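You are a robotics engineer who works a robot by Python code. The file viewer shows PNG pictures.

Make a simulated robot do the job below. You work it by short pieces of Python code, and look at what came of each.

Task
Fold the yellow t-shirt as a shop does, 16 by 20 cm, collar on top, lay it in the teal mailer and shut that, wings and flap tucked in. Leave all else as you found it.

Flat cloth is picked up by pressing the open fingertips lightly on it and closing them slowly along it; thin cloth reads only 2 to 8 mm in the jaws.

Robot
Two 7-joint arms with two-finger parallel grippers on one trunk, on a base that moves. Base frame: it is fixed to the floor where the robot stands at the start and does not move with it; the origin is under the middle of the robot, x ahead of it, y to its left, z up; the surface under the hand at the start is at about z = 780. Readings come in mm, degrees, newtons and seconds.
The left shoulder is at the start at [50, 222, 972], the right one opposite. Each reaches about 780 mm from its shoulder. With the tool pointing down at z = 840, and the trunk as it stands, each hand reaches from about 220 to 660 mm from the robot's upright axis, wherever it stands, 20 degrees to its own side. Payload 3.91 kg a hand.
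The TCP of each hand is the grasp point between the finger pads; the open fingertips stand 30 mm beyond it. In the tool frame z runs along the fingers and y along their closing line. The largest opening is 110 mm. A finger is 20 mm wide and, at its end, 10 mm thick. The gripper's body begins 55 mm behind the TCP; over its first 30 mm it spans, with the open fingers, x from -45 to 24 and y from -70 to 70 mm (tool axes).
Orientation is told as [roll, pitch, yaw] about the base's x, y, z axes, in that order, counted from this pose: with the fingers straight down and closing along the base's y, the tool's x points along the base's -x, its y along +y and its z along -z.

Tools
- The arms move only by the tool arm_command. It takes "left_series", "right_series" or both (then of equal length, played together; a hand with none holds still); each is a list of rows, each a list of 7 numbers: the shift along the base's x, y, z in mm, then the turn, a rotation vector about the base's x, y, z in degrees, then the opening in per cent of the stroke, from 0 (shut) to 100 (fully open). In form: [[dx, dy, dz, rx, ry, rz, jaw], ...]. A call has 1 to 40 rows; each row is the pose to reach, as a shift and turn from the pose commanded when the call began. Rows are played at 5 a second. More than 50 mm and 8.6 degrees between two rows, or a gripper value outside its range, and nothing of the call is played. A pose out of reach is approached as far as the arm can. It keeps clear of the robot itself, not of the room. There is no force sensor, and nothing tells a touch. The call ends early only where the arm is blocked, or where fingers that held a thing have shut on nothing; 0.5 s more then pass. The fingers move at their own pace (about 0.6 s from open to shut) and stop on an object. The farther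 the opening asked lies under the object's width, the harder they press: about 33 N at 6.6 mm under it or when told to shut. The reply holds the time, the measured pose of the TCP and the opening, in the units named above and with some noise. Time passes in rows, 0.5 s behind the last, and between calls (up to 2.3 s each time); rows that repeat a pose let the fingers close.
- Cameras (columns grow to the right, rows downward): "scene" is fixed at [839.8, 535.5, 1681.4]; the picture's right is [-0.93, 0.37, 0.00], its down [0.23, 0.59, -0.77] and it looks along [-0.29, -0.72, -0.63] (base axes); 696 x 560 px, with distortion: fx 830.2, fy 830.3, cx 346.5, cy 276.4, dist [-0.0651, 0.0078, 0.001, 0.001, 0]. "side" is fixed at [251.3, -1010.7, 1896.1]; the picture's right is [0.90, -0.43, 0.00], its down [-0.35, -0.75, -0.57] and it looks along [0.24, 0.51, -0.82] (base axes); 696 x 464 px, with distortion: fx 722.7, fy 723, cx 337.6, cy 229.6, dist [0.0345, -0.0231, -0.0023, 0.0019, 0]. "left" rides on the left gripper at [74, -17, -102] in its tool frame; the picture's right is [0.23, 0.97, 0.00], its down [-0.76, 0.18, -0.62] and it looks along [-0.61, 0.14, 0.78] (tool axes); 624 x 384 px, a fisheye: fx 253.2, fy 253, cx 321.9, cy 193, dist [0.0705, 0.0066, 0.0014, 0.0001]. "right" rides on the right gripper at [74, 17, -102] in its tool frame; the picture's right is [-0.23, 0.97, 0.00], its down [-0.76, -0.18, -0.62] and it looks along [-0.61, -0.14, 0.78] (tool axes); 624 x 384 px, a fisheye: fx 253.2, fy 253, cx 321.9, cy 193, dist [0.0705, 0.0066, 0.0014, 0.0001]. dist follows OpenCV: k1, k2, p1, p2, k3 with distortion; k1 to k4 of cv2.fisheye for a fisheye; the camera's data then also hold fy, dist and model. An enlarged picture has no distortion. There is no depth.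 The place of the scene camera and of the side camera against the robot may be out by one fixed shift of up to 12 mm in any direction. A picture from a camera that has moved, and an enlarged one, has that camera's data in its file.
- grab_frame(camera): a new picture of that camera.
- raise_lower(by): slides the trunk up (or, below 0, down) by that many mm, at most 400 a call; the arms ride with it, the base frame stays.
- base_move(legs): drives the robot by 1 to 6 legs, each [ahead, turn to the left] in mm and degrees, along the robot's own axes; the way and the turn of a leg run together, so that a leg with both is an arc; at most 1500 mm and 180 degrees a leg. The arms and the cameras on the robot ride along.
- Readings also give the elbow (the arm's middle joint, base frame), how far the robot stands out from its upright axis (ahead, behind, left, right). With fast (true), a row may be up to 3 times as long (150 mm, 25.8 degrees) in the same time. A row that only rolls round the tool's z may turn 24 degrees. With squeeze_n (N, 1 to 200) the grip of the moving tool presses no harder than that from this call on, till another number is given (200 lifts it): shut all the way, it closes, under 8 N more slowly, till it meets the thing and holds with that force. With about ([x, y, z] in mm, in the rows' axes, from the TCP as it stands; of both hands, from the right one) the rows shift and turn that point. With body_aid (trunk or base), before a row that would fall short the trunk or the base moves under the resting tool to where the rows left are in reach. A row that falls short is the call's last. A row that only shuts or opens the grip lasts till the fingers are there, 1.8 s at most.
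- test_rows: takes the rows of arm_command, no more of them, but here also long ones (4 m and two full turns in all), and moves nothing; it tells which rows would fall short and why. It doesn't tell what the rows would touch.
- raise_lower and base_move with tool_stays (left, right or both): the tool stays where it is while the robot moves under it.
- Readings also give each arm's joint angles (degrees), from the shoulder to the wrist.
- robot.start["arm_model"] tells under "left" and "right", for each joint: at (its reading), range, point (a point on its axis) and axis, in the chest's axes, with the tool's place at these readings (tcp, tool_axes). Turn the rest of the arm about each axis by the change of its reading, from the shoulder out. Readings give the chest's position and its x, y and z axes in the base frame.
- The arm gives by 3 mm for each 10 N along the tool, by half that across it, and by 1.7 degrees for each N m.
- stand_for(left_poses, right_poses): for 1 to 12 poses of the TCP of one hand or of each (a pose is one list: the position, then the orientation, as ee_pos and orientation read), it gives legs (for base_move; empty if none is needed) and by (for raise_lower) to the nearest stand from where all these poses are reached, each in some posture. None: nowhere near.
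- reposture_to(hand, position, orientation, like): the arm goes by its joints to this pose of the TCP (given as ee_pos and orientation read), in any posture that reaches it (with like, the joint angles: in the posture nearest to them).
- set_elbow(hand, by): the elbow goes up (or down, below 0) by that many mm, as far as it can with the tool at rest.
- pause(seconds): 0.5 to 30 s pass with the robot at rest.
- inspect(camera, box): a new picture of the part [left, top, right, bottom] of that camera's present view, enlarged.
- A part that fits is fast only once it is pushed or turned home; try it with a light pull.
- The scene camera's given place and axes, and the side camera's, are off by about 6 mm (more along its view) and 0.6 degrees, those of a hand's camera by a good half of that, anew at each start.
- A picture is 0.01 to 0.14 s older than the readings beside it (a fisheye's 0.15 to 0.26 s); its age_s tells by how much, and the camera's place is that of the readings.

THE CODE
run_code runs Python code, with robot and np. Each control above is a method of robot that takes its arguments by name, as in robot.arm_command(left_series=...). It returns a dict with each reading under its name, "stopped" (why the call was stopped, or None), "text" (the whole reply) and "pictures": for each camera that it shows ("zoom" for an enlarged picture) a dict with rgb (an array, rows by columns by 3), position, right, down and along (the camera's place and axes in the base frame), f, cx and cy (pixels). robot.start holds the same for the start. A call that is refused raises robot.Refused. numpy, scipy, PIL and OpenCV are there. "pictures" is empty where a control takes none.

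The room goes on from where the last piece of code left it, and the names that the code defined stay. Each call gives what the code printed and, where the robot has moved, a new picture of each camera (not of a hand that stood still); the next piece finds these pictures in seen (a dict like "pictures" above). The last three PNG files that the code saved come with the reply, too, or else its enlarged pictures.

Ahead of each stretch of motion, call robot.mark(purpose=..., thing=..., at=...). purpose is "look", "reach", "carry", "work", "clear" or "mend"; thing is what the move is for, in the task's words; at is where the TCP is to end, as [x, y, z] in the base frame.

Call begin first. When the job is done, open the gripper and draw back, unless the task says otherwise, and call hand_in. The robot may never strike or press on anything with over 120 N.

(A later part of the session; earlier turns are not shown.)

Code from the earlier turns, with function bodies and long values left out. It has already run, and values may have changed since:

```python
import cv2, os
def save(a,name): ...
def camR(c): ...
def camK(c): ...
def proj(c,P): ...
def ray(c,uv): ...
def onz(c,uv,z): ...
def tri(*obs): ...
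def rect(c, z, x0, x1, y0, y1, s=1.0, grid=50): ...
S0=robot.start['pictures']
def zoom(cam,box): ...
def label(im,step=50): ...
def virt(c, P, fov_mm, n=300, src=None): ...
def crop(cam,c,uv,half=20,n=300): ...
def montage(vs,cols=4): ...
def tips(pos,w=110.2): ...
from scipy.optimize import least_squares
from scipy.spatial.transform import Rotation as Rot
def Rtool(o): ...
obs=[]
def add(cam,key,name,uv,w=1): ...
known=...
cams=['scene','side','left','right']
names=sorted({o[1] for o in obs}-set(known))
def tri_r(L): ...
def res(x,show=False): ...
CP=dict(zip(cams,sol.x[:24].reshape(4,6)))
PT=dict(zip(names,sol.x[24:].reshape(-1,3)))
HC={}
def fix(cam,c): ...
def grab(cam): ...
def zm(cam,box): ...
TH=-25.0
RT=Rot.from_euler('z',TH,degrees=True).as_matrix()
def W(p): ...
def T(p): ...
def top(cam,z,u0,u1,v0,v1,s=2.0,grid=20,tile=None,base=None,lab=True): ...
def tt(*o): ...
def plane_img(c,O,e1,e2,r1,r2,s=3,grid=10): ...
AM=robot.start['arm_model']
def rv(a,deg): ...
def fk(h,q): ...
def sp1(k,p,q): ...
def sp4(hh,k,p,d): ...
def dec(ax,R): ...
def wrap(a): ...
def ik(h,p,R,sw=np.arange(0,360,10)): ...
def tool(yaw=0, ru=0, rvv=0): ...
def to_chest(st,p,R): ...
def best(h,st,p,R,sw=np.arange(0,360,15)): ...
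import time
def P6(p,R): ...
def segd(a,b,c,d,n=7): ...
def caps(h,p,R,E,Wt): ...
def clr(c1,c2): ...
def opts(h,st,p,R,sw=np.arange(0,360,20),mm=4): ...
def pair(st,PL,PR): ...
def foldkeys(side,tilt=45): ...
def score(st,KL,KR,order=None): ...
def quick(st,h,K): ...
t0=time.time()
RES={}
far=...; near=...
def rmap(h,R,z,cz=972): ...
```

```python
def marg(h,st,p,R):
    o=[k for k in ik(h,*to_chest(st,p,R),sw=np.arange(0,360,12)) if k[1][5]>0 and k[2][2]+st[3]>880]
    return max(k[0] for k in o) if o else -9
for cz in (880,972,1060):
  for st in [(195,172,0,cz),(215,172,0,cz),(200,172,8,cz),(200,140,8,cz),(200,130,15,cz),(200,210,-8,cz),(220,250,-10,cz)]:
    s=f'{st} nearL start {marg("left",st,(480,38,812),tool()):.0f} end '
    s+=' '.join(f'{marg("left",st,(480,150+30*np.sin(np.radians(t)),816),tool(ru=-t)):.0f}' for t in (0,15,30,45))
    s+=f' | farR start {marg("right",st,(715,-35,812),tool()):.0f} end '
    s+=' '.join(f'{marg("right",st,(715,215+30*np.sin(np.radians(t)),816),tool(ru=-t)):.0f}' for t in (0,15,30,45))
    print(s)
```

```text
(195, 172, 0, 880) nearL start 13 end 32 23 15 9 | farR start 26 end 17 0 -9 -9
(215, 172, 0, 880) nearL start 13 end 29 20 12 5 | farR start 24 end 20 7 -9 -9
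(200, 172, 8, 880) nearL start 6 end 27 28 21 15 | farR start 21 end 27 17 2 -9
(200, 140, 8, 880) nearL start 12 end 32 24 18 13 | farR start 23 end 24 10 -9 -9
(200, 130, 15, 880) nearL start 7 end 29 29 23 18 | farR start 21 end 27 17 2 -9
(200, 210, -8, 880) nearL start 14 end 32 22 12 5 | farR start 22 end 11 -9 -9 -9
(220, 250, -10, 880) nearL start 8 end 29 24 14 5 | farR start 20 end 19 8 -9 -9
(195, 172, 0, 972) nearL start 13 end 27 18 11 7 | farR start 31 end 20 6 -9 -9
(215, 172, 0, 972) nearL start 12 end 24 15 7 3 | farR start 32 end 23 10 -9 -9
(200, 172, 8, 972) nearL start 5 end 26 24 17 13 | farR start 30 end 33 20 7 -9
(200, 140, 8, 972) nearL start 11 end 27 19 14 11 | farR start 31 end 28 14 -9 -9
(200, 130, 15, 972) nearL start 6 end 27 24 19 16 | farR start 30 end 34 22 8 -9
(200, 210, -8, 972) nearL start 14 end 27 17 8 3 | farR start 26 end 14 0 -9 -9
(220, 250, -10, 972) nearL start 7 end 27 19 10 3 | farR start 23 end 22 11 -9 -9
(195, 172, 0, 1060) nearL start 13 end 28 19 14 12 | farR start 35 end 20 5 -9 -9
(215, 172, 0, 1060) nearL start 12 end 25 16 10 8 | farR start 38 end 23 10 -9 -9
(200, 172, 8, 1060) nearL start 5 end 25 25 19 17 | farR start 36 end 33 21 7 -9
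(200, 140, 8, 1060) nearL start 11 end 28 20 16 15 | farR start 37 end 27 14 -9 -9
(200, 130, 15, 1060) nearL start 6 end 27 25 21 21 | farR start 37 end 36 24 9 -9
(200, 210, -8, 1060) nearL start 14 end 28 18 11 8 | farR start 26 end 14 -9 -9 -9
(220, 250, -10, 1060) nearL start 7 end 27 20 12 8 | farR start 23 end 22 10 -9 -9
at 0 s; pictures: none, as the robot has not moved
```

```python
HS=('left','right'); LAST={'r':robot.start}; CMD={}
def meas(h,r=None):
    r=r or LAST['r']; return T(r[h+'_ee_pos']),RT.T@Rtool(r[h+'_orientation']),r[h+'_grip_width']
def sync(hs=HS,jaw=None):
    for h in hs:
        p,R,w=meas(h); CMD[h]=(p,R,CMD[h][2] if h in CMD else 110.)
def stance(r=None):
    r=r or LAST['r']; c=T(r['chest position']); a=np.array(r['chest axes'])[0]
    return (round(c[0],1),round(c[1],1),round(np.degrees(np.arctan2(a[1],a[0]))-TH,1),round(c[2],1))
def report(r):
    LAST['r']=r
    print('t',r['time'],'stopped',r['stopped'],'stance',stance(r))
    for h in HS:
        p,R,w=meas(h,r); s=''
        if h in CMD: s=f' cmd-err {(p-CMD[h][0]).round(1)} {np.degrees(Rot.from_matrix(R@CMD[h][1].T).as_rotvec()).round(1)}'
        print(' ',h,p.round(1),'z',R[:,2].round(2),'y',R[:,1].round(2),'w',w,s,'q',np.round(r[h+'_joint angles']).astype(int).tolist())
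    extra=[l for l in r['text'].split('\n') if not any(l.startswith(k) for k in ('time','left_','right_','trunk travel','robot x','stands out','chest'))]
    if extra: print('  >>',extra)
def rows(h,seq):
    p0,R0_,_=CMD[h]; out=[]
    for p,R,w in seq:
        out.append([float(x) for x in list(W(np.array(p,float)-p0))+list(W(np.degrees(Rot.from_matrix(R@R0_.T).as_rotvec())))+[min(100,max(0,w/1.1))]])
    return out
def lerp(a,b,t):
    d=Rot.from_matrix(b[1]@a[1].T).as_rotvec()
    return (np.array(a[0],float)*(1-t)+np.array(b[0],float)*t,Rot.from_rotvec(d*t).as_matrix()@a[1],a[2]*(1-t)+b[2]*t)
def line(a,b,n,ease=False):
    ts=np.arange(1,n+1)/n
    if ease: ts=0.5*ts+0.5*(1-np.cos(np.pi*ts))/2
    return [lerp(a,b,t) for t in ts]
def chk(h,seq):
    pr=CMD[h]; m=[0,0]
    for s in seq:
        m[0]=max(m[0],np.linalg.norm(np.array(s[0])-pr[0])); m[1]=max(m[1],np.degrees(Rot.from_matrix(s[1]@pr[1].T).magnitude())); pr=s
    return np.round(m,1)
def args(L,R):
    kw={}
    if L: kw['left_series']=rows('left',L)
    if R: kw['right_series']=rows('right',R)
    return kw
def test(L=None,R=None):
    for h,s in (('left',L),('right',R)):
        if s: print(h,len(s),'max step',chk(h,s))
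    print(robot.test_rows(**args(L,R))['text'])
def go(L=None,R=None,**kw):
    r=robot.arm_command(**args(L,R),**kw)
    for h,s in (('left',L),('right',R)):
        if s: CMD[h]=(np.array(s[-1][0],float),s[-1][1],s[-1][2])
    report(r); return r
def mark(purpose,thing,p): robot.mark(purpose=purpose,thing=thing,at=[round(float(x),1) for x in W(p)])
sync()
tg=W((200,172,0)); a=np.degrees(np.arctan2(tg[1],tg[0])); print(tg,a)
mark('reach','yellow t-shirt',(725,-38,811))
r=robot.base_move(legs=[[0,float(a)],[float(np.hypot(tg[0],tg[1])),0],[0,float(TH-a)]])
LAST['r']=r; sync(); report(r); print(r['robot x, y, heading'],r['stands out'])
```

```text
[253.95189843  71.36128702   0.        ] 15.69553103949202
t 4.7 stopped None stance (np.float64(199.6), np.float64(168.7), np.float64(-1.1), np.float64(971.8))
  left [ 601.7  138.4 1003.6] z [ 0.  0. -1.] y [0.02 1.   0.  ] w 110.2  cmd-err [0. 0. 0.] [0. 0. 0.] q [125, 7, -94, 77, -56, 98, -109]
  right [501.4 -99.1 991.4] z [ 0.  0. -1.] y [0.02 1.   0.  ] w 110.2  cmd-err [0. 0. 0.] [0. 0. 0.] q [-6, 128, 35, 118, -45, 91, -137]
[252.4, 68.5, -26.1] [450.0, 290.0, 300.0, 520.0]
at 5 s; pictures: scene, right, left, side
```

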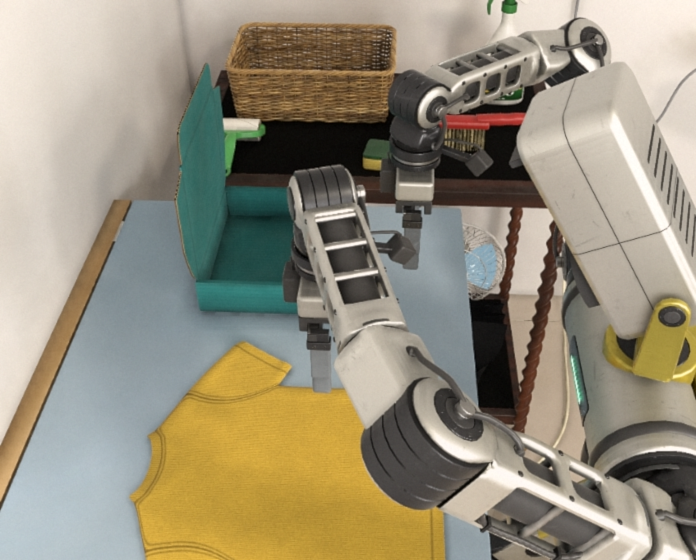

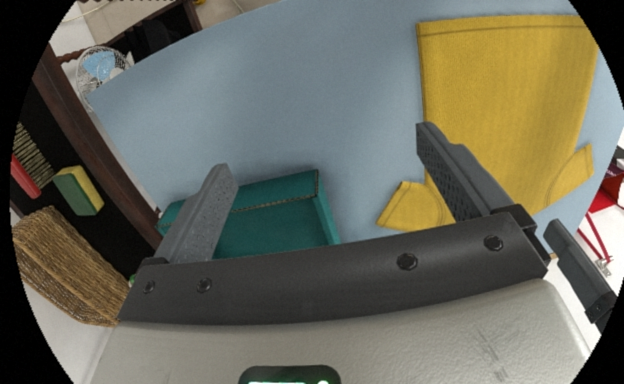

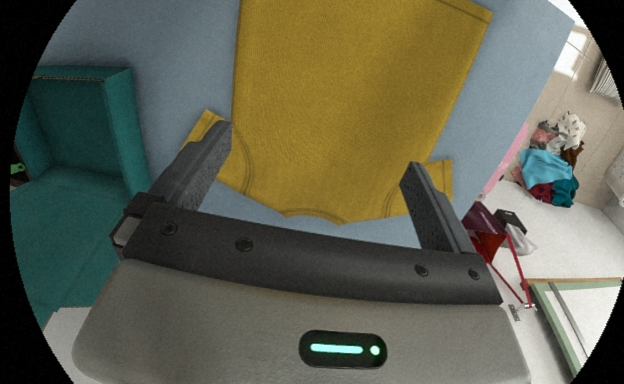

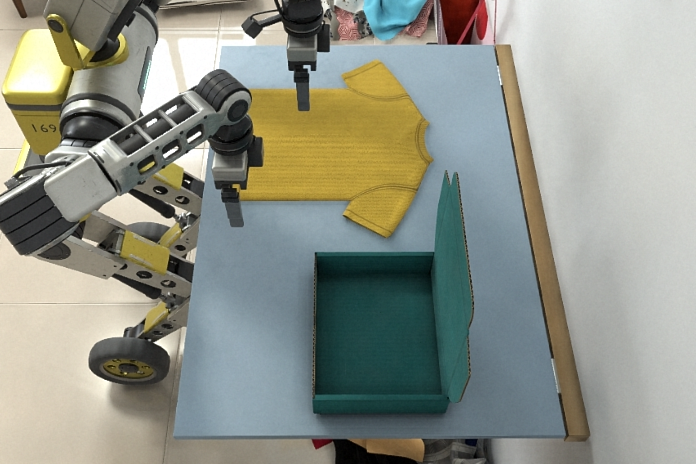

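```python
S1={k:robot.grab_frame(camera=k)['pictures'][k] for k in ('left','right','scene','side')}
r1=LAST['r']; C1={}
sets={'right':['hemR','slvRin','slvRout','boxFLtop','boxFLbot','boxFRbot'],'left':['hemL','slvRin','colR','colL','boxFLtop','boxFLbot']}
vs=[]
for h in sets:
    for n in sets[h]:
        uv=proj(fix(h,S1[h]),PT[n]); C1[h,n]=crop(h,S1[h],uv,half=12); vs.append(C1[h,n])
save(montage(vs),'a.png')
vs=[]
def toolpt(r,h,x): return np.array(r[h+'_ee_pos'])+Rtool(r[h+'_orientation'])@np.array(x,float)
for h in HS:
    for s in (-1,1):
        uv=proj(fix(h,S1[h]),toolpt(r1,h,(0,s*55.1,30))); C1[h,s]=crop(h,S1[h],uv,half=22); vs.append(C1[h,s])
for cam in ('scene','side'):
    for h in HS:
        for s in (-1,1):
            uv=proj(fix(cam,S1[cam]),toolpt(r1,h,(0,s*55.1,30))); C1[cam,h,s]=crop(cam,S1[cam],uv,half=20); vs.append(C1[cam,h,s])
save(montage(vs),'b.png')
```

```text
at 5 s; pictures: a.png, b.png
```

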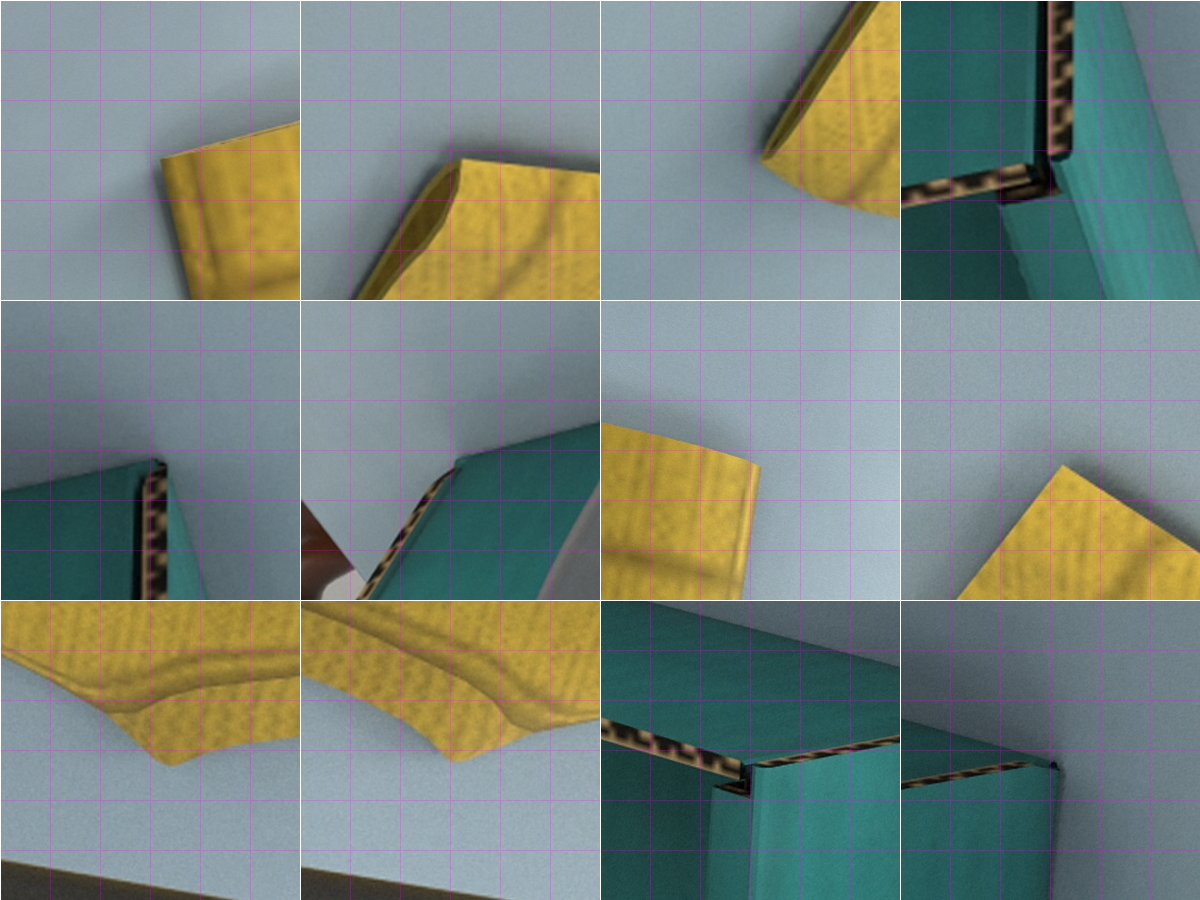

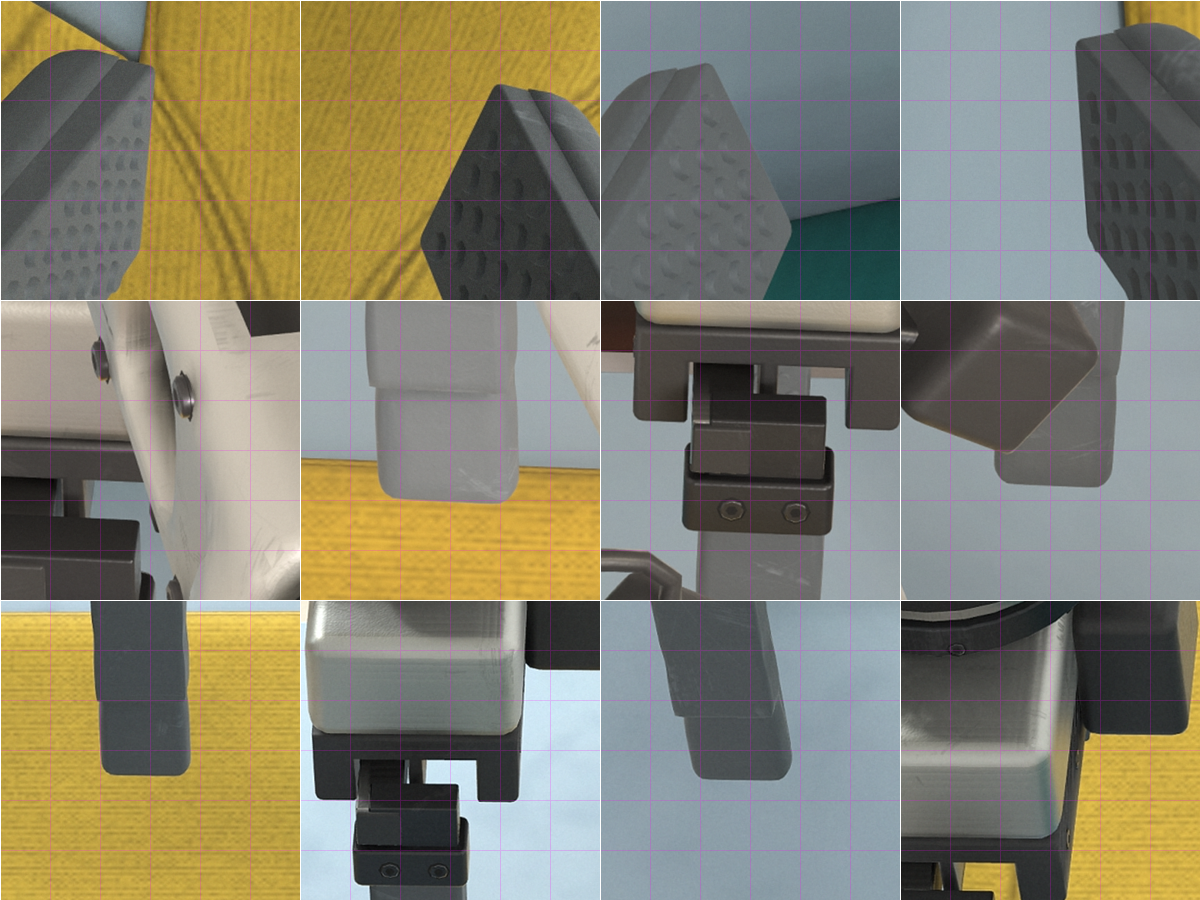

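```python
OB=[]   # cam, raw camera, name, ray, weight
for cam,n,d,w in obs:
    if n not in ('Lt1','Lt2'): OB.append((cam,S0[cam],n,d,w))
def add2(cam,key,name,uv,w=1): OB.append((cam,S1[cam],name,ray(C1[key],uv)[0],w))
for n,uv in dict(hemR=(161,158),slvRin=(161,158),slvRout=(161,160),boxFLtop=(158,163),boxFLbot=(166,163),boxFRbot=(157,160)).items(): add2('right',('right',n),n,uv)
for n,uv in dict(hemL=(161,166),slvRin=(163,164),colR=(169,167),colL=(156,163),boxFLtop=(159,166),boxFLbot=(160,167)).items(): add2('left',('left',n),n,uv)
known2={k:v for k,v in known.items() if k not in ('Lt1','Lt2')}
for (h,s),(a,b) in {('left',-1):((154,67),(141,248)),('left',1):((198,85),(120,243)),('right',-1):((111,64),(192,231)),('right',1):((176,41),(188,236))}.items():
    for x,uv in ((9.6,a),(-9.6,b)):
        nm=f'{h}{s}{x}'; known2[nm]=toolpt(r1,h,(x,s*55.3,29.6)); add2(h,(h,s),nm,uv,1.0)
for cam,h,s,uv in (('scene','left',1,(147,200)),('scene','right',1,(154,186)),('side','left',-1,(145,175)),('side','right',-1,(144,180))):
    nm=f'{cam}{h}{s}'; known2[nm]=toolpt(r1,h,(0,s*62.5,29)); add2(cam,(cam,h,s),nm,uv,0.5)
def res2(x,show=False):
    cp=x[:24].reshape(4,6); X=dict(zip(names,x[24:].reshape(-1,3))); X.update(known2); r=[]
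    for cam,c,n,d,w in OB:
        i=cams.index(cam); dp,dr=cp[i,:3],cp[i,3:]
        if i>=2: Rc=camR(c); dp=Rc.T@dp; dr=Rc.T@dr
        dd=Rot.from_rotvec(np.radians(dr)).apply(d); q=X[n]-(c['position']+dp); e=q-dd*(q@dd); r+=list(e*w/0.7)
        if show and np.linalg.norm(e)>0.8: print(cam,n,np.linalg.norm(e).round(2))
    for i,(sp,sr) in enumerate([(7,0.5),(7,0.5),(2.5,0.3),(2.5,0.3)]): r+=list(cp[i,:3]/sp)+list(cp[i,3:]/sr)
    r+=[(X['tabFR'][2]-X['tabBR'][2])/1,(X['boxFLbot'][2]-X['tabFR'][2]-0.5)/1,(X['boxFRbot'][2]-X['tabFR'][2]-0.5)/1,(X['hemL'][2]-X['hemR'][2])/1]
    return np.array(r)
sol2=least_squares(res2,np.r_[np.zeros(24),np.array([PT[n] for n in names]).ravel()]); res2(sol2.x,True)
cp=sol2.x[:24].reshape(4,6); print(cp.round(2))
CP['scene'],CP['side']=cp[0],cp[1]; HC['left']=(cp[2,:3],cp[2,3:]); HC['right']=(cp[3,:3],cp[3,3:])
PT=dict(zip(names,sol2.x[24:].reshape(-1,3)))
for n in names: print(n,T(PT[n]).round(1))
```

```text
scene slvRout 1.33
scene Rb_in 1.13
scene La_out 3.26
side Lb_out 1.47
side Rb_out 2.16
left colR 0.9
scene sceneleft1 2.81
scene sceneright1 2.14
side sideleft-1 0.85
side sideright-1 1.4
[[-3.32 -5.65 -6.15  0.57 -0.64  0.03]
 [-2.55  2.53 11.92 -0.42 -0.2   0.12]
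 [ 0.39 -0.82 -2.63 -0.26 -0.16 -0.66]
 [ 0.46 -0.9   5.42  0.19  0.37 -0.14]]
boxFLbot [ 621.4 -133.4  781.5]
boxFLtop [ 620.  -133.   841.4]
boxFRbot [ 622.  -401.2  781.4]
boxFRtop [ 620.6 -401.3  841.9]
colL [855.  223.6 781.2]
colR [855.2 124.6 781.6]
hemL [454.  321.7 782.4]
hemR [454.9  21.5 782.3]
slvRin [670.1 -14.1 785.7]
slvRout [751.8 -65.2 783.8]
tabBR [1018.8 -435.3  780.8]
tabFR [ 400.7 -437.   780.7]
at 5 s; pictures: none, as the robot has not moved
```

```python
ZT=780.7; ZG=ZT+30
st=stance()
hL=((474,33.5,850),tool(),36); hR=((728,-40,850),tool(),40)
test(line(CMD['left'],hL,8),line(CMD['right'],hR,8))
test(line(CMD['left'],hL,8)+[((474,33.5,ZG),tool(),36),((474,92,850),tool(),0),((474,170,820),tool(),0)],line(CMD['right'],hR,8)+[((728,-40,ZG),tool(),40),((728,92,900),tool(),0),((728,240,820),tool(),0)])
for h,p in (('right',(728,-40,850)),('right',(728,100,900)),('right',(728,240,820)),('left',(474,33,812))):
    print(h,p)
    for x in ik(h,*to_chest(st,p,tool()),sw=np.arange(0,360,12)):
        if x[1][5]>0: print('  ',round(x[0]),x[1].round().astype(int).tolist(),x[2].round())
```

```text
left 8 max step [28.2  0.1]
right 8 max step [34.2  0.1]
right hand would fall short: row 8 (row 8: joint 1, 2 at its end (1 is at the shoulder); short by 10.0 mm and 0.0 degrees; another posture of the arm reaches the last pose; with body_aid the robot looks for a place from which the rows are in reach)
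left 11 max step [83.6  0.1]
right 11 max step [1.682e+02 1.000e-01]
right hand would fall short: row 8, 9, 10, 11 (row 8: joint 1, 2 at its end (1 is at the shoulder); short by 10.0 mm and 0.0 degrees; another posture of the arm reaches the last pose; with body_aid the robot looks for a place from which the rows are in reach)
right (728, -40, 850)
   27 [115, 30, -120, 75, -65, 81, -144] [ 294. -358.  105.]
   27 [108, 33, -106, 75, -74, 88, -141] [ 299. -369.   73.]
   20 [99, 34, -91, 75, -84, 95, -140] [ 304. -373.   39.]
   12 [90, 34, -77, 75, -93, 103, -139] [ 309. -370.    6.]
   5 [82, 31, -63, 75, -103, 110, -141] [ 313. -361.  -27.]
   3 [127, 21, -144, 75, -43, 69, -153] [ 285. -317.  158.]
   15 [122, 26, -132, 75, -54, 75, -148] [ 289. -340.  134.]
right (728, 100, 900)
   27 [119, 9, -120, 63, -53, 84, -137] [ 314. -249.  137.]
   26 [114, 11, -108, 63, -63, 89, -133] [ 323. -261.  113.]
   20 [108, 12, -97, 63, -73, 95, -131] [ 332. -267.   87.]
   14 [101, 12, -85, 63, -83, 101, -130] [ 339. -267.   59.]
   7 [95, 11, -74, 63, -93, 108, -129] [ 344. -262.   32.]
   1 [89, 9, -62, 63, -104, 114, -130] [ 347. -252.    6.]
   6 [129, 1, -141, 63, -31, 75, -146] [ 292. -212.  174.]
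   16 [124, 5, -131, 63, -42, 79, -141] [ 303. -233.  158.]
right (728, 240, 820)
   6 [106, -17, -121, 38, -52, 82, -133] [ 322. -120.   67.]
   8 [102, -15, -111, 38, -64, 85, -131] [ 328. -127.   54.]
   9 [99, -14, -100, 38, -75, 89, -130] [ 331. -131.   39.]
   9 [95, -14, -90, 38, -86, 93, -129] [ 334. -132.   23.]
   9 [91, -14, -80, 38, -98, 97, -129] [ 334. -131.    7.]
   8 [87, -15, -69, 38, -109, 101, -130] [ 333. -127.   -8.]
   6 [83, -17, -59, 38, -121, 104, -132] [ 329. -120.  -23.]
   4 [80, -19, -48, 38, -133, 107, -135] [ 325. -111.  -35.]
   1 [77, -22, -38, 38, -145, 110, -138] [ 318. -100.  -45.]
   1 [112, -22, -142, 38, -28, 77, -140] [ 308. -100.   87.]
   4 [109, -19, -132, 38, -40, 79, -136] [ 315. -111.   79.]
left (474, 33, 812)
   11 [115, -12, -103, 96, -67, 71, -78] [313. 143. 116.]
   9 [123, -14, -109, 96, -57, 63, -82] [291. 131. 151.]
   6 [132, -17, -115, 96, -46, 56, -89] [263. 116. 180.]
   2 [140, -21, -120, 96, -32, 50, -98] [231.  97. 201.]
   8 [79, -12, -76, 96, -99, 107, -73] [333. 141. -49.]
   13 [88, -10, -83, 96, -91, 98, -72] [339. 149.  -7.]
   13 [97, -10, -90, 96, -83, 89, -73] [338. 152.  35.]
   13 [106, -10, -96, 96, -75, 80, -75] [329. 150.  77.]
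at 5 s; pictures: scene, side
```

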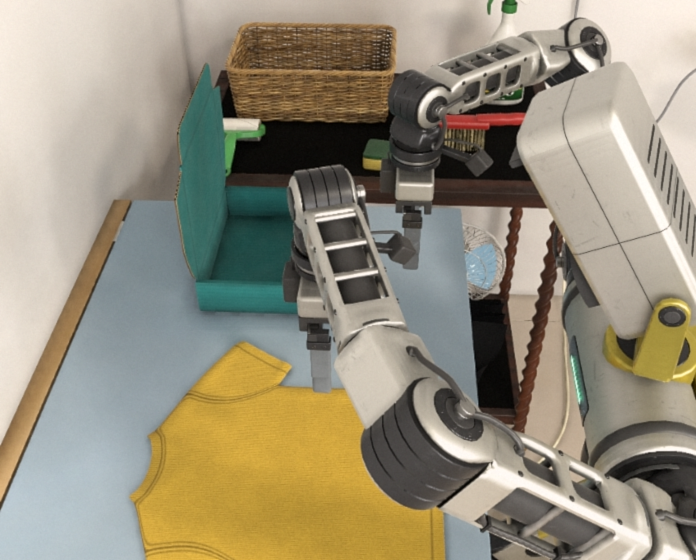

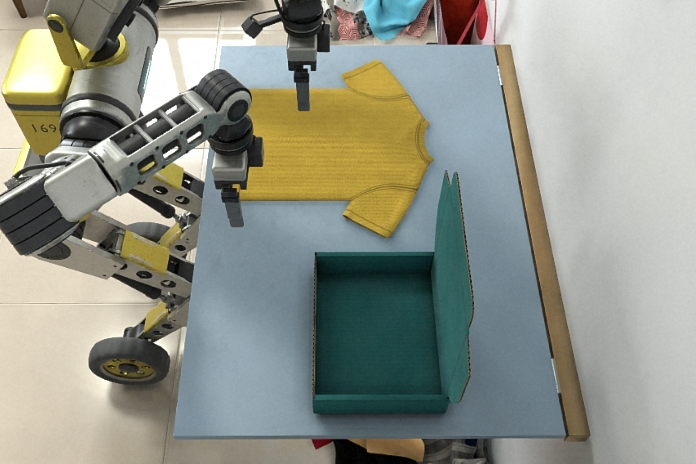

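```python
def from_chest(st,p): return rv([0,0,1],st[2])@p+[st[0],st[1],st[3]]
q0=np.array(LAST['r']['right_joint angles'])
for tgt in [(728,-40,900),(660,-40,930)]:
  o=[x for x in ik('right',*to_chest(st,tgt,tool()),sw=np.arange(0,360,6)) if x[1][5]>0 and x[1][1]<90]
  b=max(o,key=lambda x:x[0]); print(tgt,b[1].round())
  for t in np.linspace(0,1,11):
    p,R,pts=fk('right',q0+(b[1]-q0)*t)
    print('  ',from_chest(st,p).round(),R[:,2].round(2),'elbow',from_chest(st,pts[3]).round())
```

```text
(728, -40, 900) [ 121.   29. -120.   72.  -60.   86. -146.]
   [501. -99. 991.] [-0.  0. -1.] elbow [ 279. -282. 1161.]
   [ 511. -155.  994.] [ 0.08  0.18 -0.98] elbow [ 243. -314. 1119.]
   [ 521. -195.  978.] [ 0.14  0.36 -0.92] elbow [ 228. -336. 1068.]
   [ 539. -212.  947.] [ 0.16  0.52 -0.84] elbow [ 236. -349. 1015.]
   [ 566. -202.  914.] [ 0.13  0.64 -0.76] elbow [ 265. -352.  972.]
   [ 598. -170.  886.] [ 0.06  0.71 -0.7 ] elbow [ 309. -345.  945.]
   [ 630. -123.  868.] [-0.04  0.71 -0.7 ] elbow [ 361. -327.  939.]
   [656. -76. 858.] [-0.12  0.64 -0.76] elbow [ 412. -301.  955.]
   [678. -40. 856.] [-0.16  0.49 -0.86] elbow [ 452. -268.  992.]
   [701. -27. 867.] [-0.12  0.27 -0.95] elbow [ 476. -230. 1043.]
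   [728. -40. 900.] [ 0. -0. -1.] elbow [ 480. -187. 1101.]
(660, -40, 930) [ 129.   38. -119.   91.  -60.   88. -137.]
   [501. -99. 991.] [-0.  0. -1.] elbow [ 279. -282. 1161.]
   [ 504. -150.  994.] [ 0.07  0.16 -0.99] elbow [ 240. -311. 1123.]
   [ 508. -183.  981.] [ 0.13  0.32 -0.94] elbow [ 222. -333. 1075.]
   [ 520. -195.  958.] [ 0.15  0.47 -0.87] elbow [ 226. -347. 1026.]
   [ 541. -184.  934.] [ 0.12  0.58 -0.8 ] elbow [ 251. -352.  986.]
   [ 567. -154.  916.] [ 0.06  0.65 -0.76] elbow [ 291. -349.  961.]
   [ 591. -113.  906.] [-0.03  0.66 -0.75] elbow [ 339. -337.  957.]
   [611. -70. 902.] [-0.1   0.59 -0.8 ] elbow [ 385. -318.  974.]
   [626. -39. 902.] [-0.13  0.45 -0.88] elbow [ 421. -292. 1012.]
   [642. -27. 909.] [-0.09  0.25 -0.96] elbow [ 440. -261. 1063.]
   [660. -40. 930.] [ 0. -0. -1.] elbow [ 439. -225. 1121.]
at 5 s; pictures: none, as the robot has not moved
```

```python
tgt=(660,-35,955)
o=[x for x in ik('right',*to_chest(st,tgt,tool()),sw=np.arange(0,360,6)) if x[1][5]>0 and x[1][1]<90]
b=max(o,key=lambda x:x[0]); print(b[1].round())
print([from_chest(st,fk('right',q0+(b[1]-q0)*t)[0]).round().tolist() for t in np.linspace(0,1,8)])
pp=P6(tgt,tool())
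mark('reach','yellow t-shirt',(728,-40,ZG))
r=robot.reposture_to(hand='right',position=pp[:3],orientation=pp[3:],like=[float(x) for x in b[1]])
LAST['r']=r; sync(['right']); report(r)
hL=((474,33.5,835),tool(),36); hR=((728,-40,835),tool(),40)
L=line(CMD['left'],hL,8,True); R=line(CMD['right'],hR,8,True)
tr=robot.test_rows(**args(L,R))['text']; print(tr)
if 'short' not in tr or 'no row' in tr.lower(): go(L,R)
```

```text
[ 132.   36. -119.   88.  -57.   90. -137.]
[[501.0, -99.0, 991.0], [505.0, -167.0, 992.0], [518.0, -195.0, 966.0], [549.0, -177.0, 935.0], [586.0, -124.0, 918.0], [615.0, -63.0, 916.0], [636.0, -26.0, 924.0], [660.0, -35.0, 955.0]]
t 10.4 stopped None stance (np.float64(199.7), np.float64(168.5), np.float64(-1.1), np.float64(971.1))
  left [ 601.8  138.1 1003.5] z [ 0.  0. -1.] y [0.02 1.   0.  ] w 110.2  cmd-err [ 0.1 -0.3 -0.1] [0. 0. 0.] q [126, 7, -95, 77, -56, 98, -109]
  right [660.4 -35.5 955. ] z [-0.  0. -1.] y [-0.  1.  0.] w 110.2  cmd-err [0. 0. 0.] [0. 0. 0.] q [130, 36, -116, 88, -58, 92, -137]
every row is in reach
t 12.4 stopped None stance (np.float64(199.6), np.float64(168.5), np.float64(-1.1), np.float64(972.6))
  left [473.5  33.2 835.2] z [ 0.01  0.   -1.  ] y [0. 1. 0.] w 36.0  cmd-err [-0.5 -0.3  0.2] [ 0.2 -0.3 -0.2] q [117, -11, -101, 96, -64, 73, -79]
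  right [727.1 -39.4 834.3] z [ 0.01  0.   -1.  ] y [-0.  1.  0.] w 40.0  cmd-err [-0.9  0.6 -0.7] [ 0.  -0.3  0.1] q [114, 31, -120, 77, -66, 79, -143]
  >> ["left joints allow a turn about the tool's z of: [100.0, -160.0]", "right joints allow a turn about the tool's z of: [320.0, -30.0]"]
at 12 s; pictures: scene, right, left, side
```

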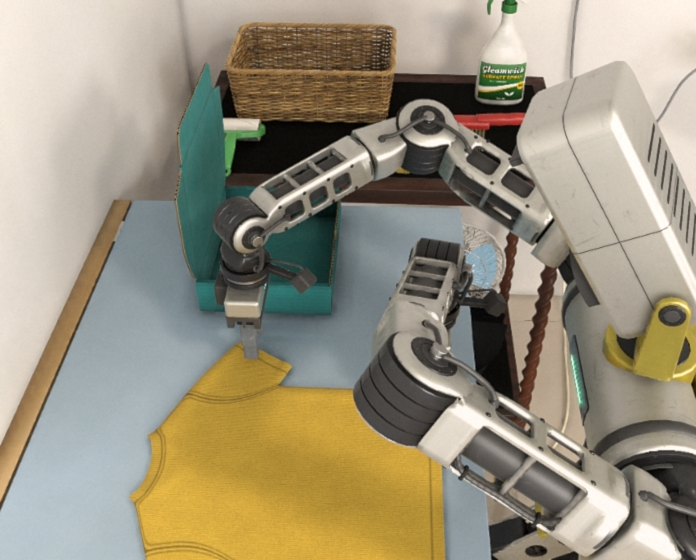

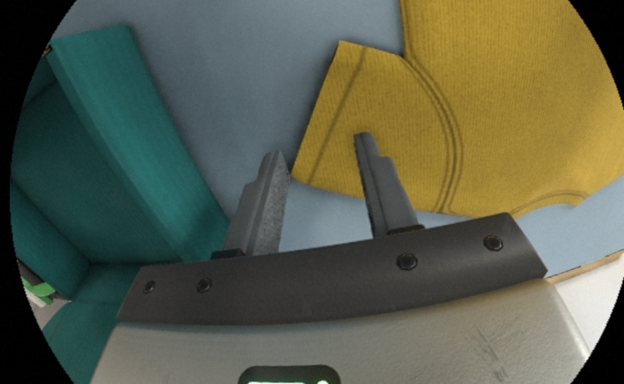

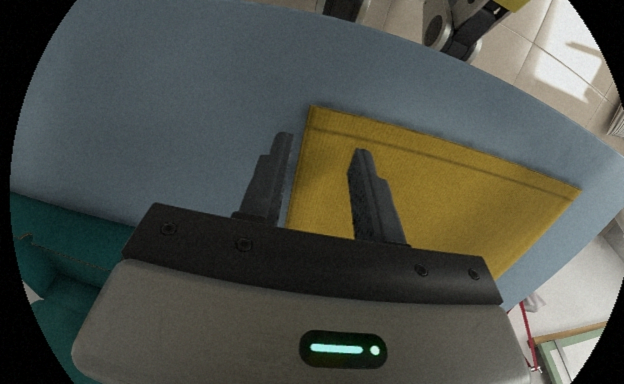

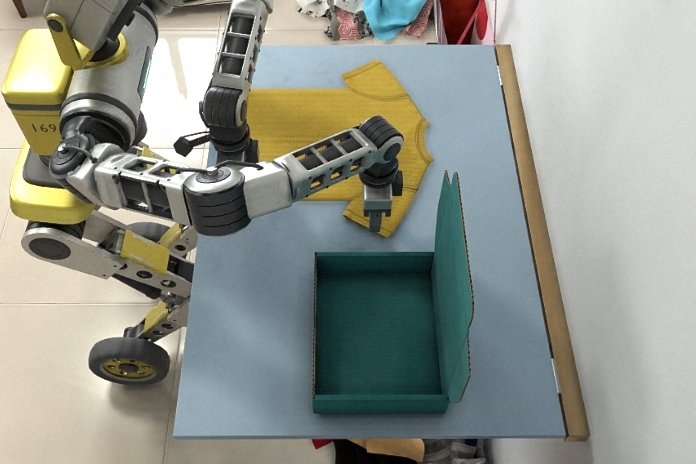

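```python
def draw_fingers(im,u1,v1,s,p,R,w,col=(255,0,255)):
    for sg in (-1,1):
        pts=[p+R@np.array([x,sg*y,30]) for x,y in ((-10,w/2),(10,w/2),(10,w/2+10),(-10,w/2+10))]
        cv2.polylines(im,[np.array([[(v1-q[1])*s,(u1-q[0])*s] for q in pts]).round().astype(np.int32)],True,col,1)
    return im
a=draw_fingers(top('left',782.5,430,530,-20,100,5,grid=10,tile=160),530,100,5,*meas('left'))
b=draw_fingers(top('right',784,660,780,-90,30,5,grid=10,tile=160),780,30,5,*meas('right'))
save(np.hstack([np.vstack([a,np.zeros((100,600,3))]),b]),'a.png')
```

```text
at 12 s; pictures: a.png
```

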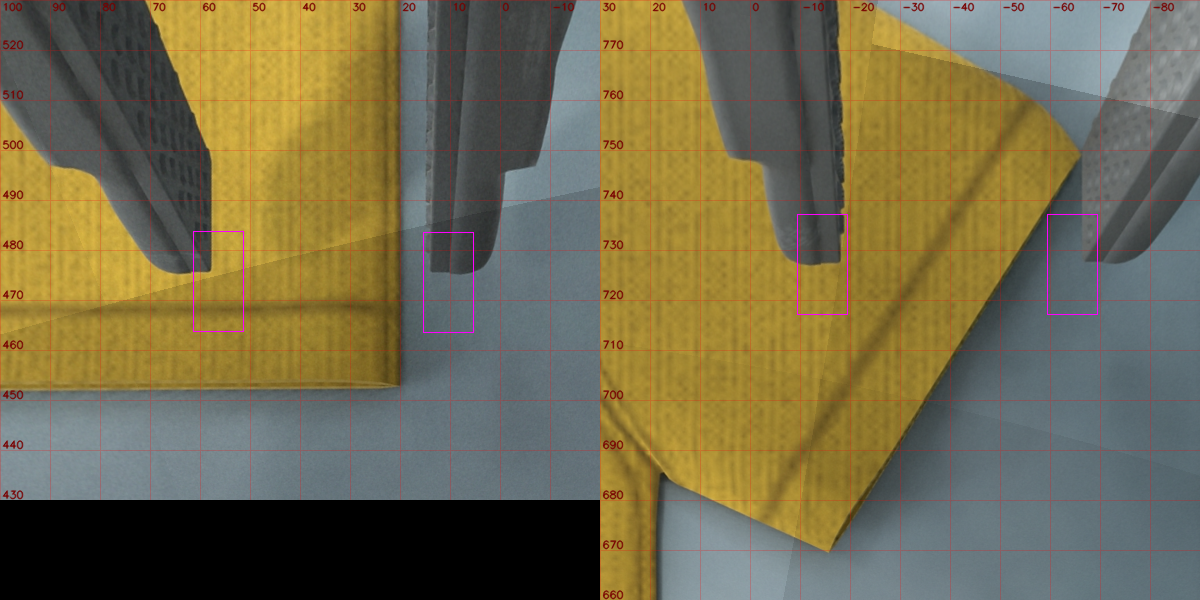

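```python
pL=((474,33,ZG-0.7),tool(),36); pR=((728,-42,ZG-0.2),tool(),40)
def down(a,b): return [lerp(a,b,t) for t in (0.5,0.8,0.93,1.0)]
r=go(down(CMD['left'],pL),down(CMD['right'],pR))
def handzoom(box=(200,70,440,250)):
    return np.hstack([zm(h,box)['rgb'] for h in ('right','left')])
save(handzoom(),'a.png')
```

```text
t 13.5 stopped None stance (np.float64(199.2), np.float64(168.6), np.float64(-1.1), np.float64(972.8))
  left [473.4  33.1 812.1] z [ 0.01  0.   -1.  ] y [0.01 1.   0.  ] w 36.0  cmd-err [-0.6  0.1  2.1] [ 0.1 -0.3 -0.3] q [115, -12, -103, 96, -66, 70, -78]
  right [727.4 -41.5 811.8] z [ 0.01  0.   -1.  ] y [-0.  1.  0.] w 40.0  cmd-err [-0.6  0.5  1.3] [ 0.  -0.4  0.1] q [112, 31, -121, 77, -67, 76, -143]
  >> ["left joints allow a turn about the tool's z of: [100.0, -130.0]", "right joints allow a turn about the tool's z of: [320.0, -30.0]"]
at 13 s; pictures: scene, right, left, side, a.png
```

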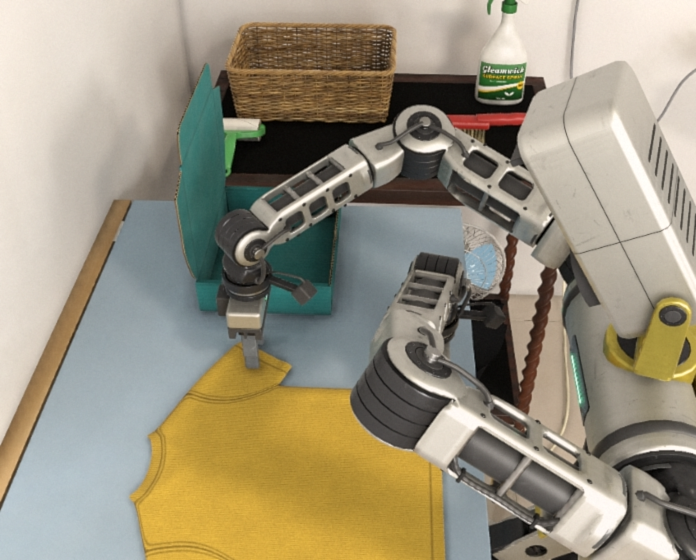

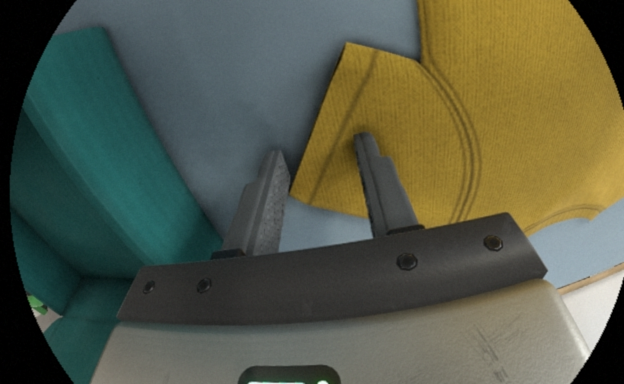

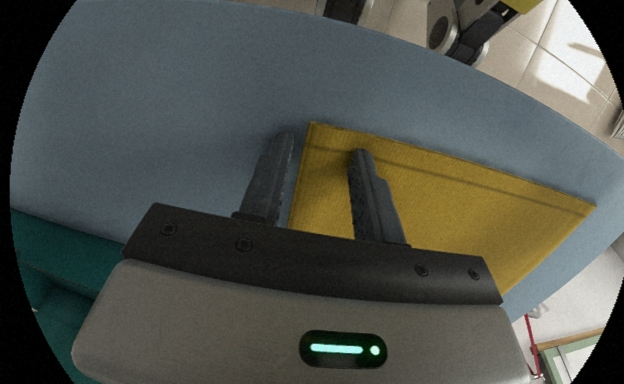

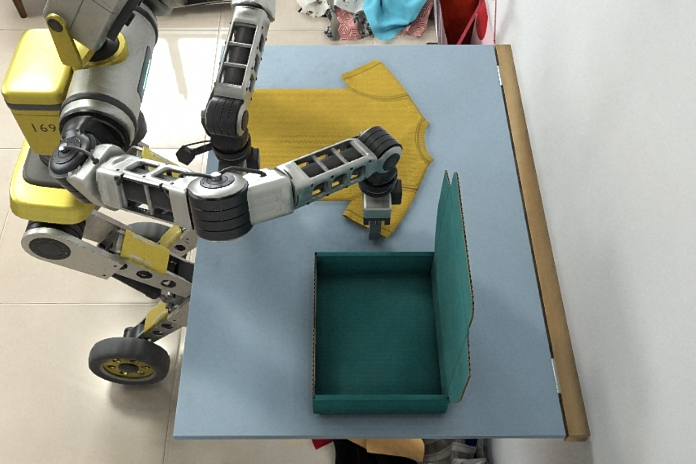

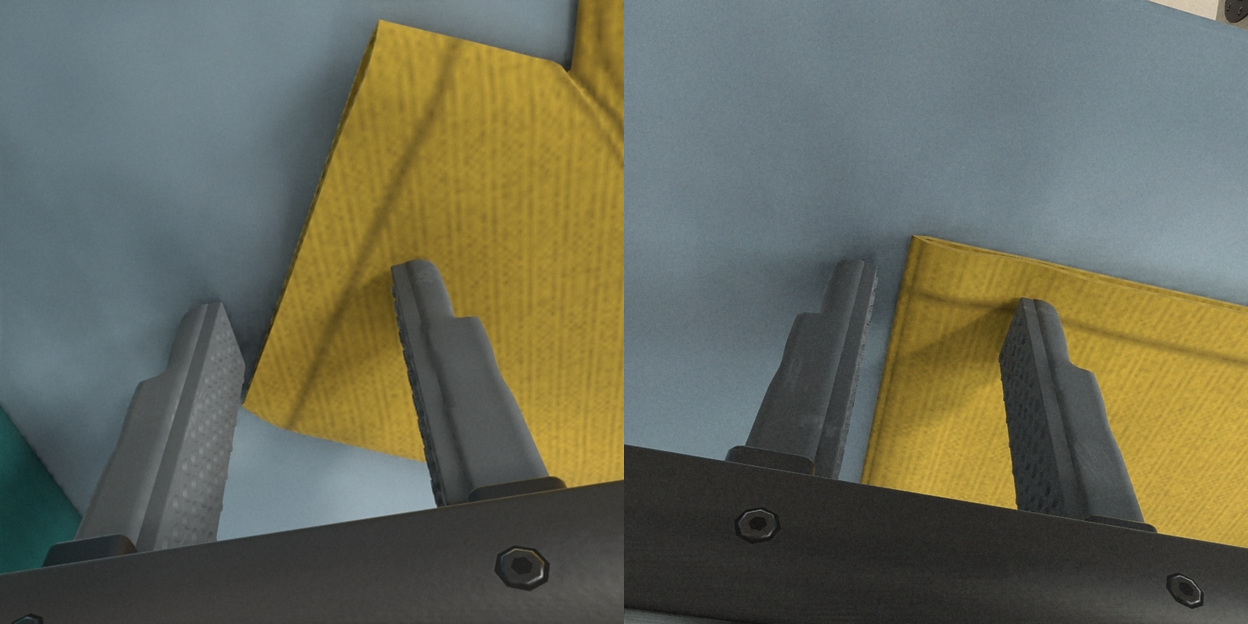

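```python
def pinch(h,dirv,n=8,wend=0,keep=1.0):
    p,R,w=CMD[h]; out=[]
    for k in range(1,n+1):
        wk=w+(wend-w)*k/n; out.append((p+np.array(dirv,float)*keep*(w-max(wk,4))/2,R,wk))
    return out
r=go(pinch('left',(0,1,0)),pinch('right',(0,1,0)))
save(handzoom(),'a.png')
```

```text
t 15.6 stopped None stance (np.float64(199.3), np.float64(168.5), np.float64(-1.1), np.float64(972.6))
  left [473.6  47.8 812.3] z [ 0. -0. -1.] y [ 0.  1. -0.] w 3.6  cmd-err [-0.4 -1.2  2.3] [-0.1 -0.1 -0.2] q [116, -9, -103, 100, -67, 70, -77]
  right [727.6 -24.2 811.8] z [-0. -0. -1.] y [ 0.  1. -0.] w 3.2  cmd-err [-0.4 -0.2  1.3] [-0.1  0.  -0. ] q [111, 29, -120, 77, -67, 77, -141]
  >> ["left joints allow a turn about the tool's z of: [100.0, -160.0]", "right joints allow a turn about the tool's z of: [320.0, -30.0]"]
at 16 s; pictures: scene, right, left, side, a.png
```

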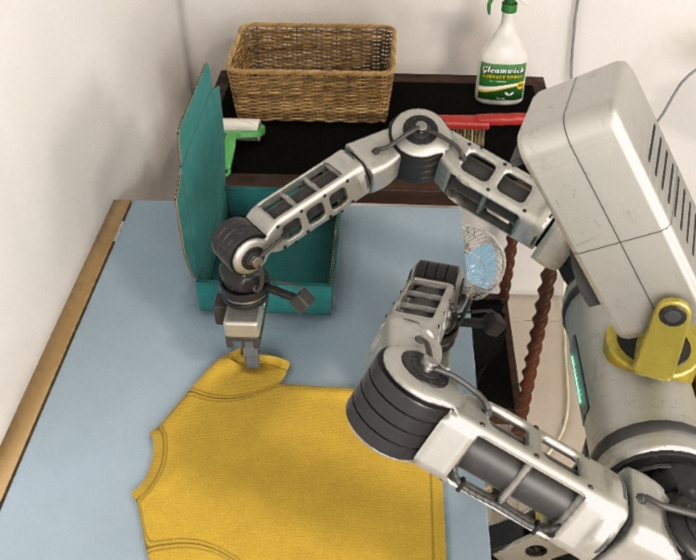

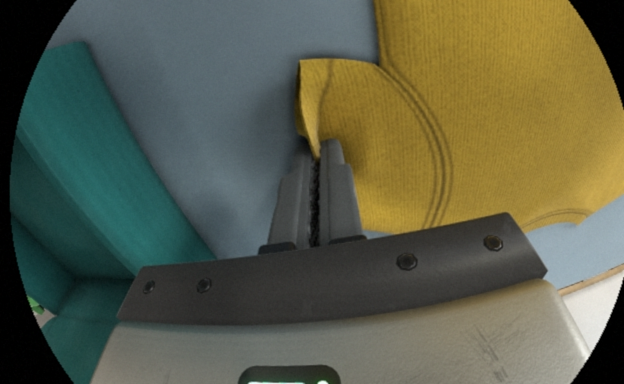

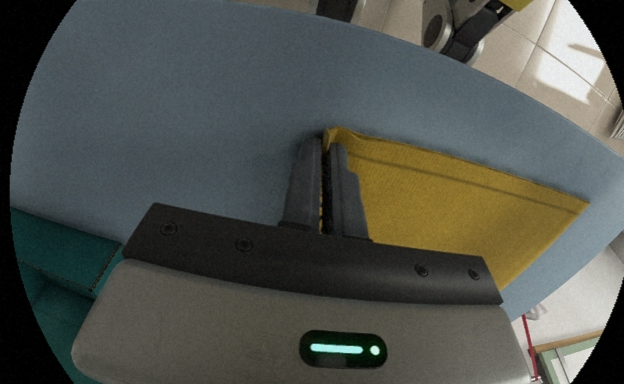

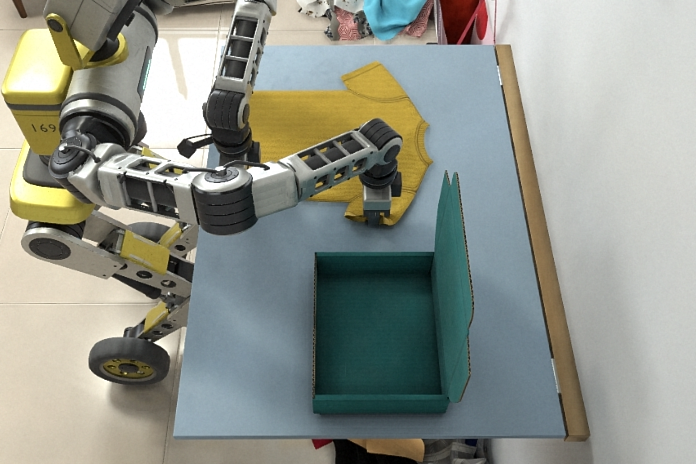

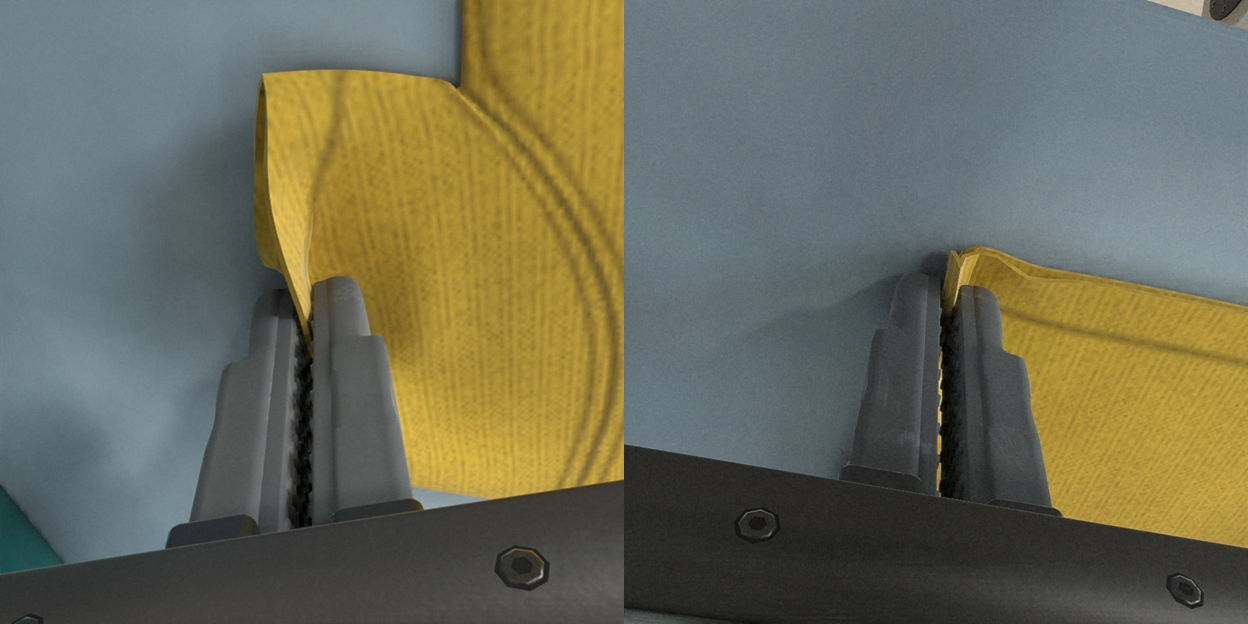

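```python
save(top('side',783,430,890,-90,440,2.0,tile=200),'a.png')
save(top('scene',783,430,890,-90,440,2.0,tile=250),'b.png')
save(np.hstack([zm('left',(290,105,380,195))['rgb'],zm('right',(260,50,380,170))['rgb']]),'c.png')
```

```text
at 16 s; pictures: a.png, b.png, c.png
```

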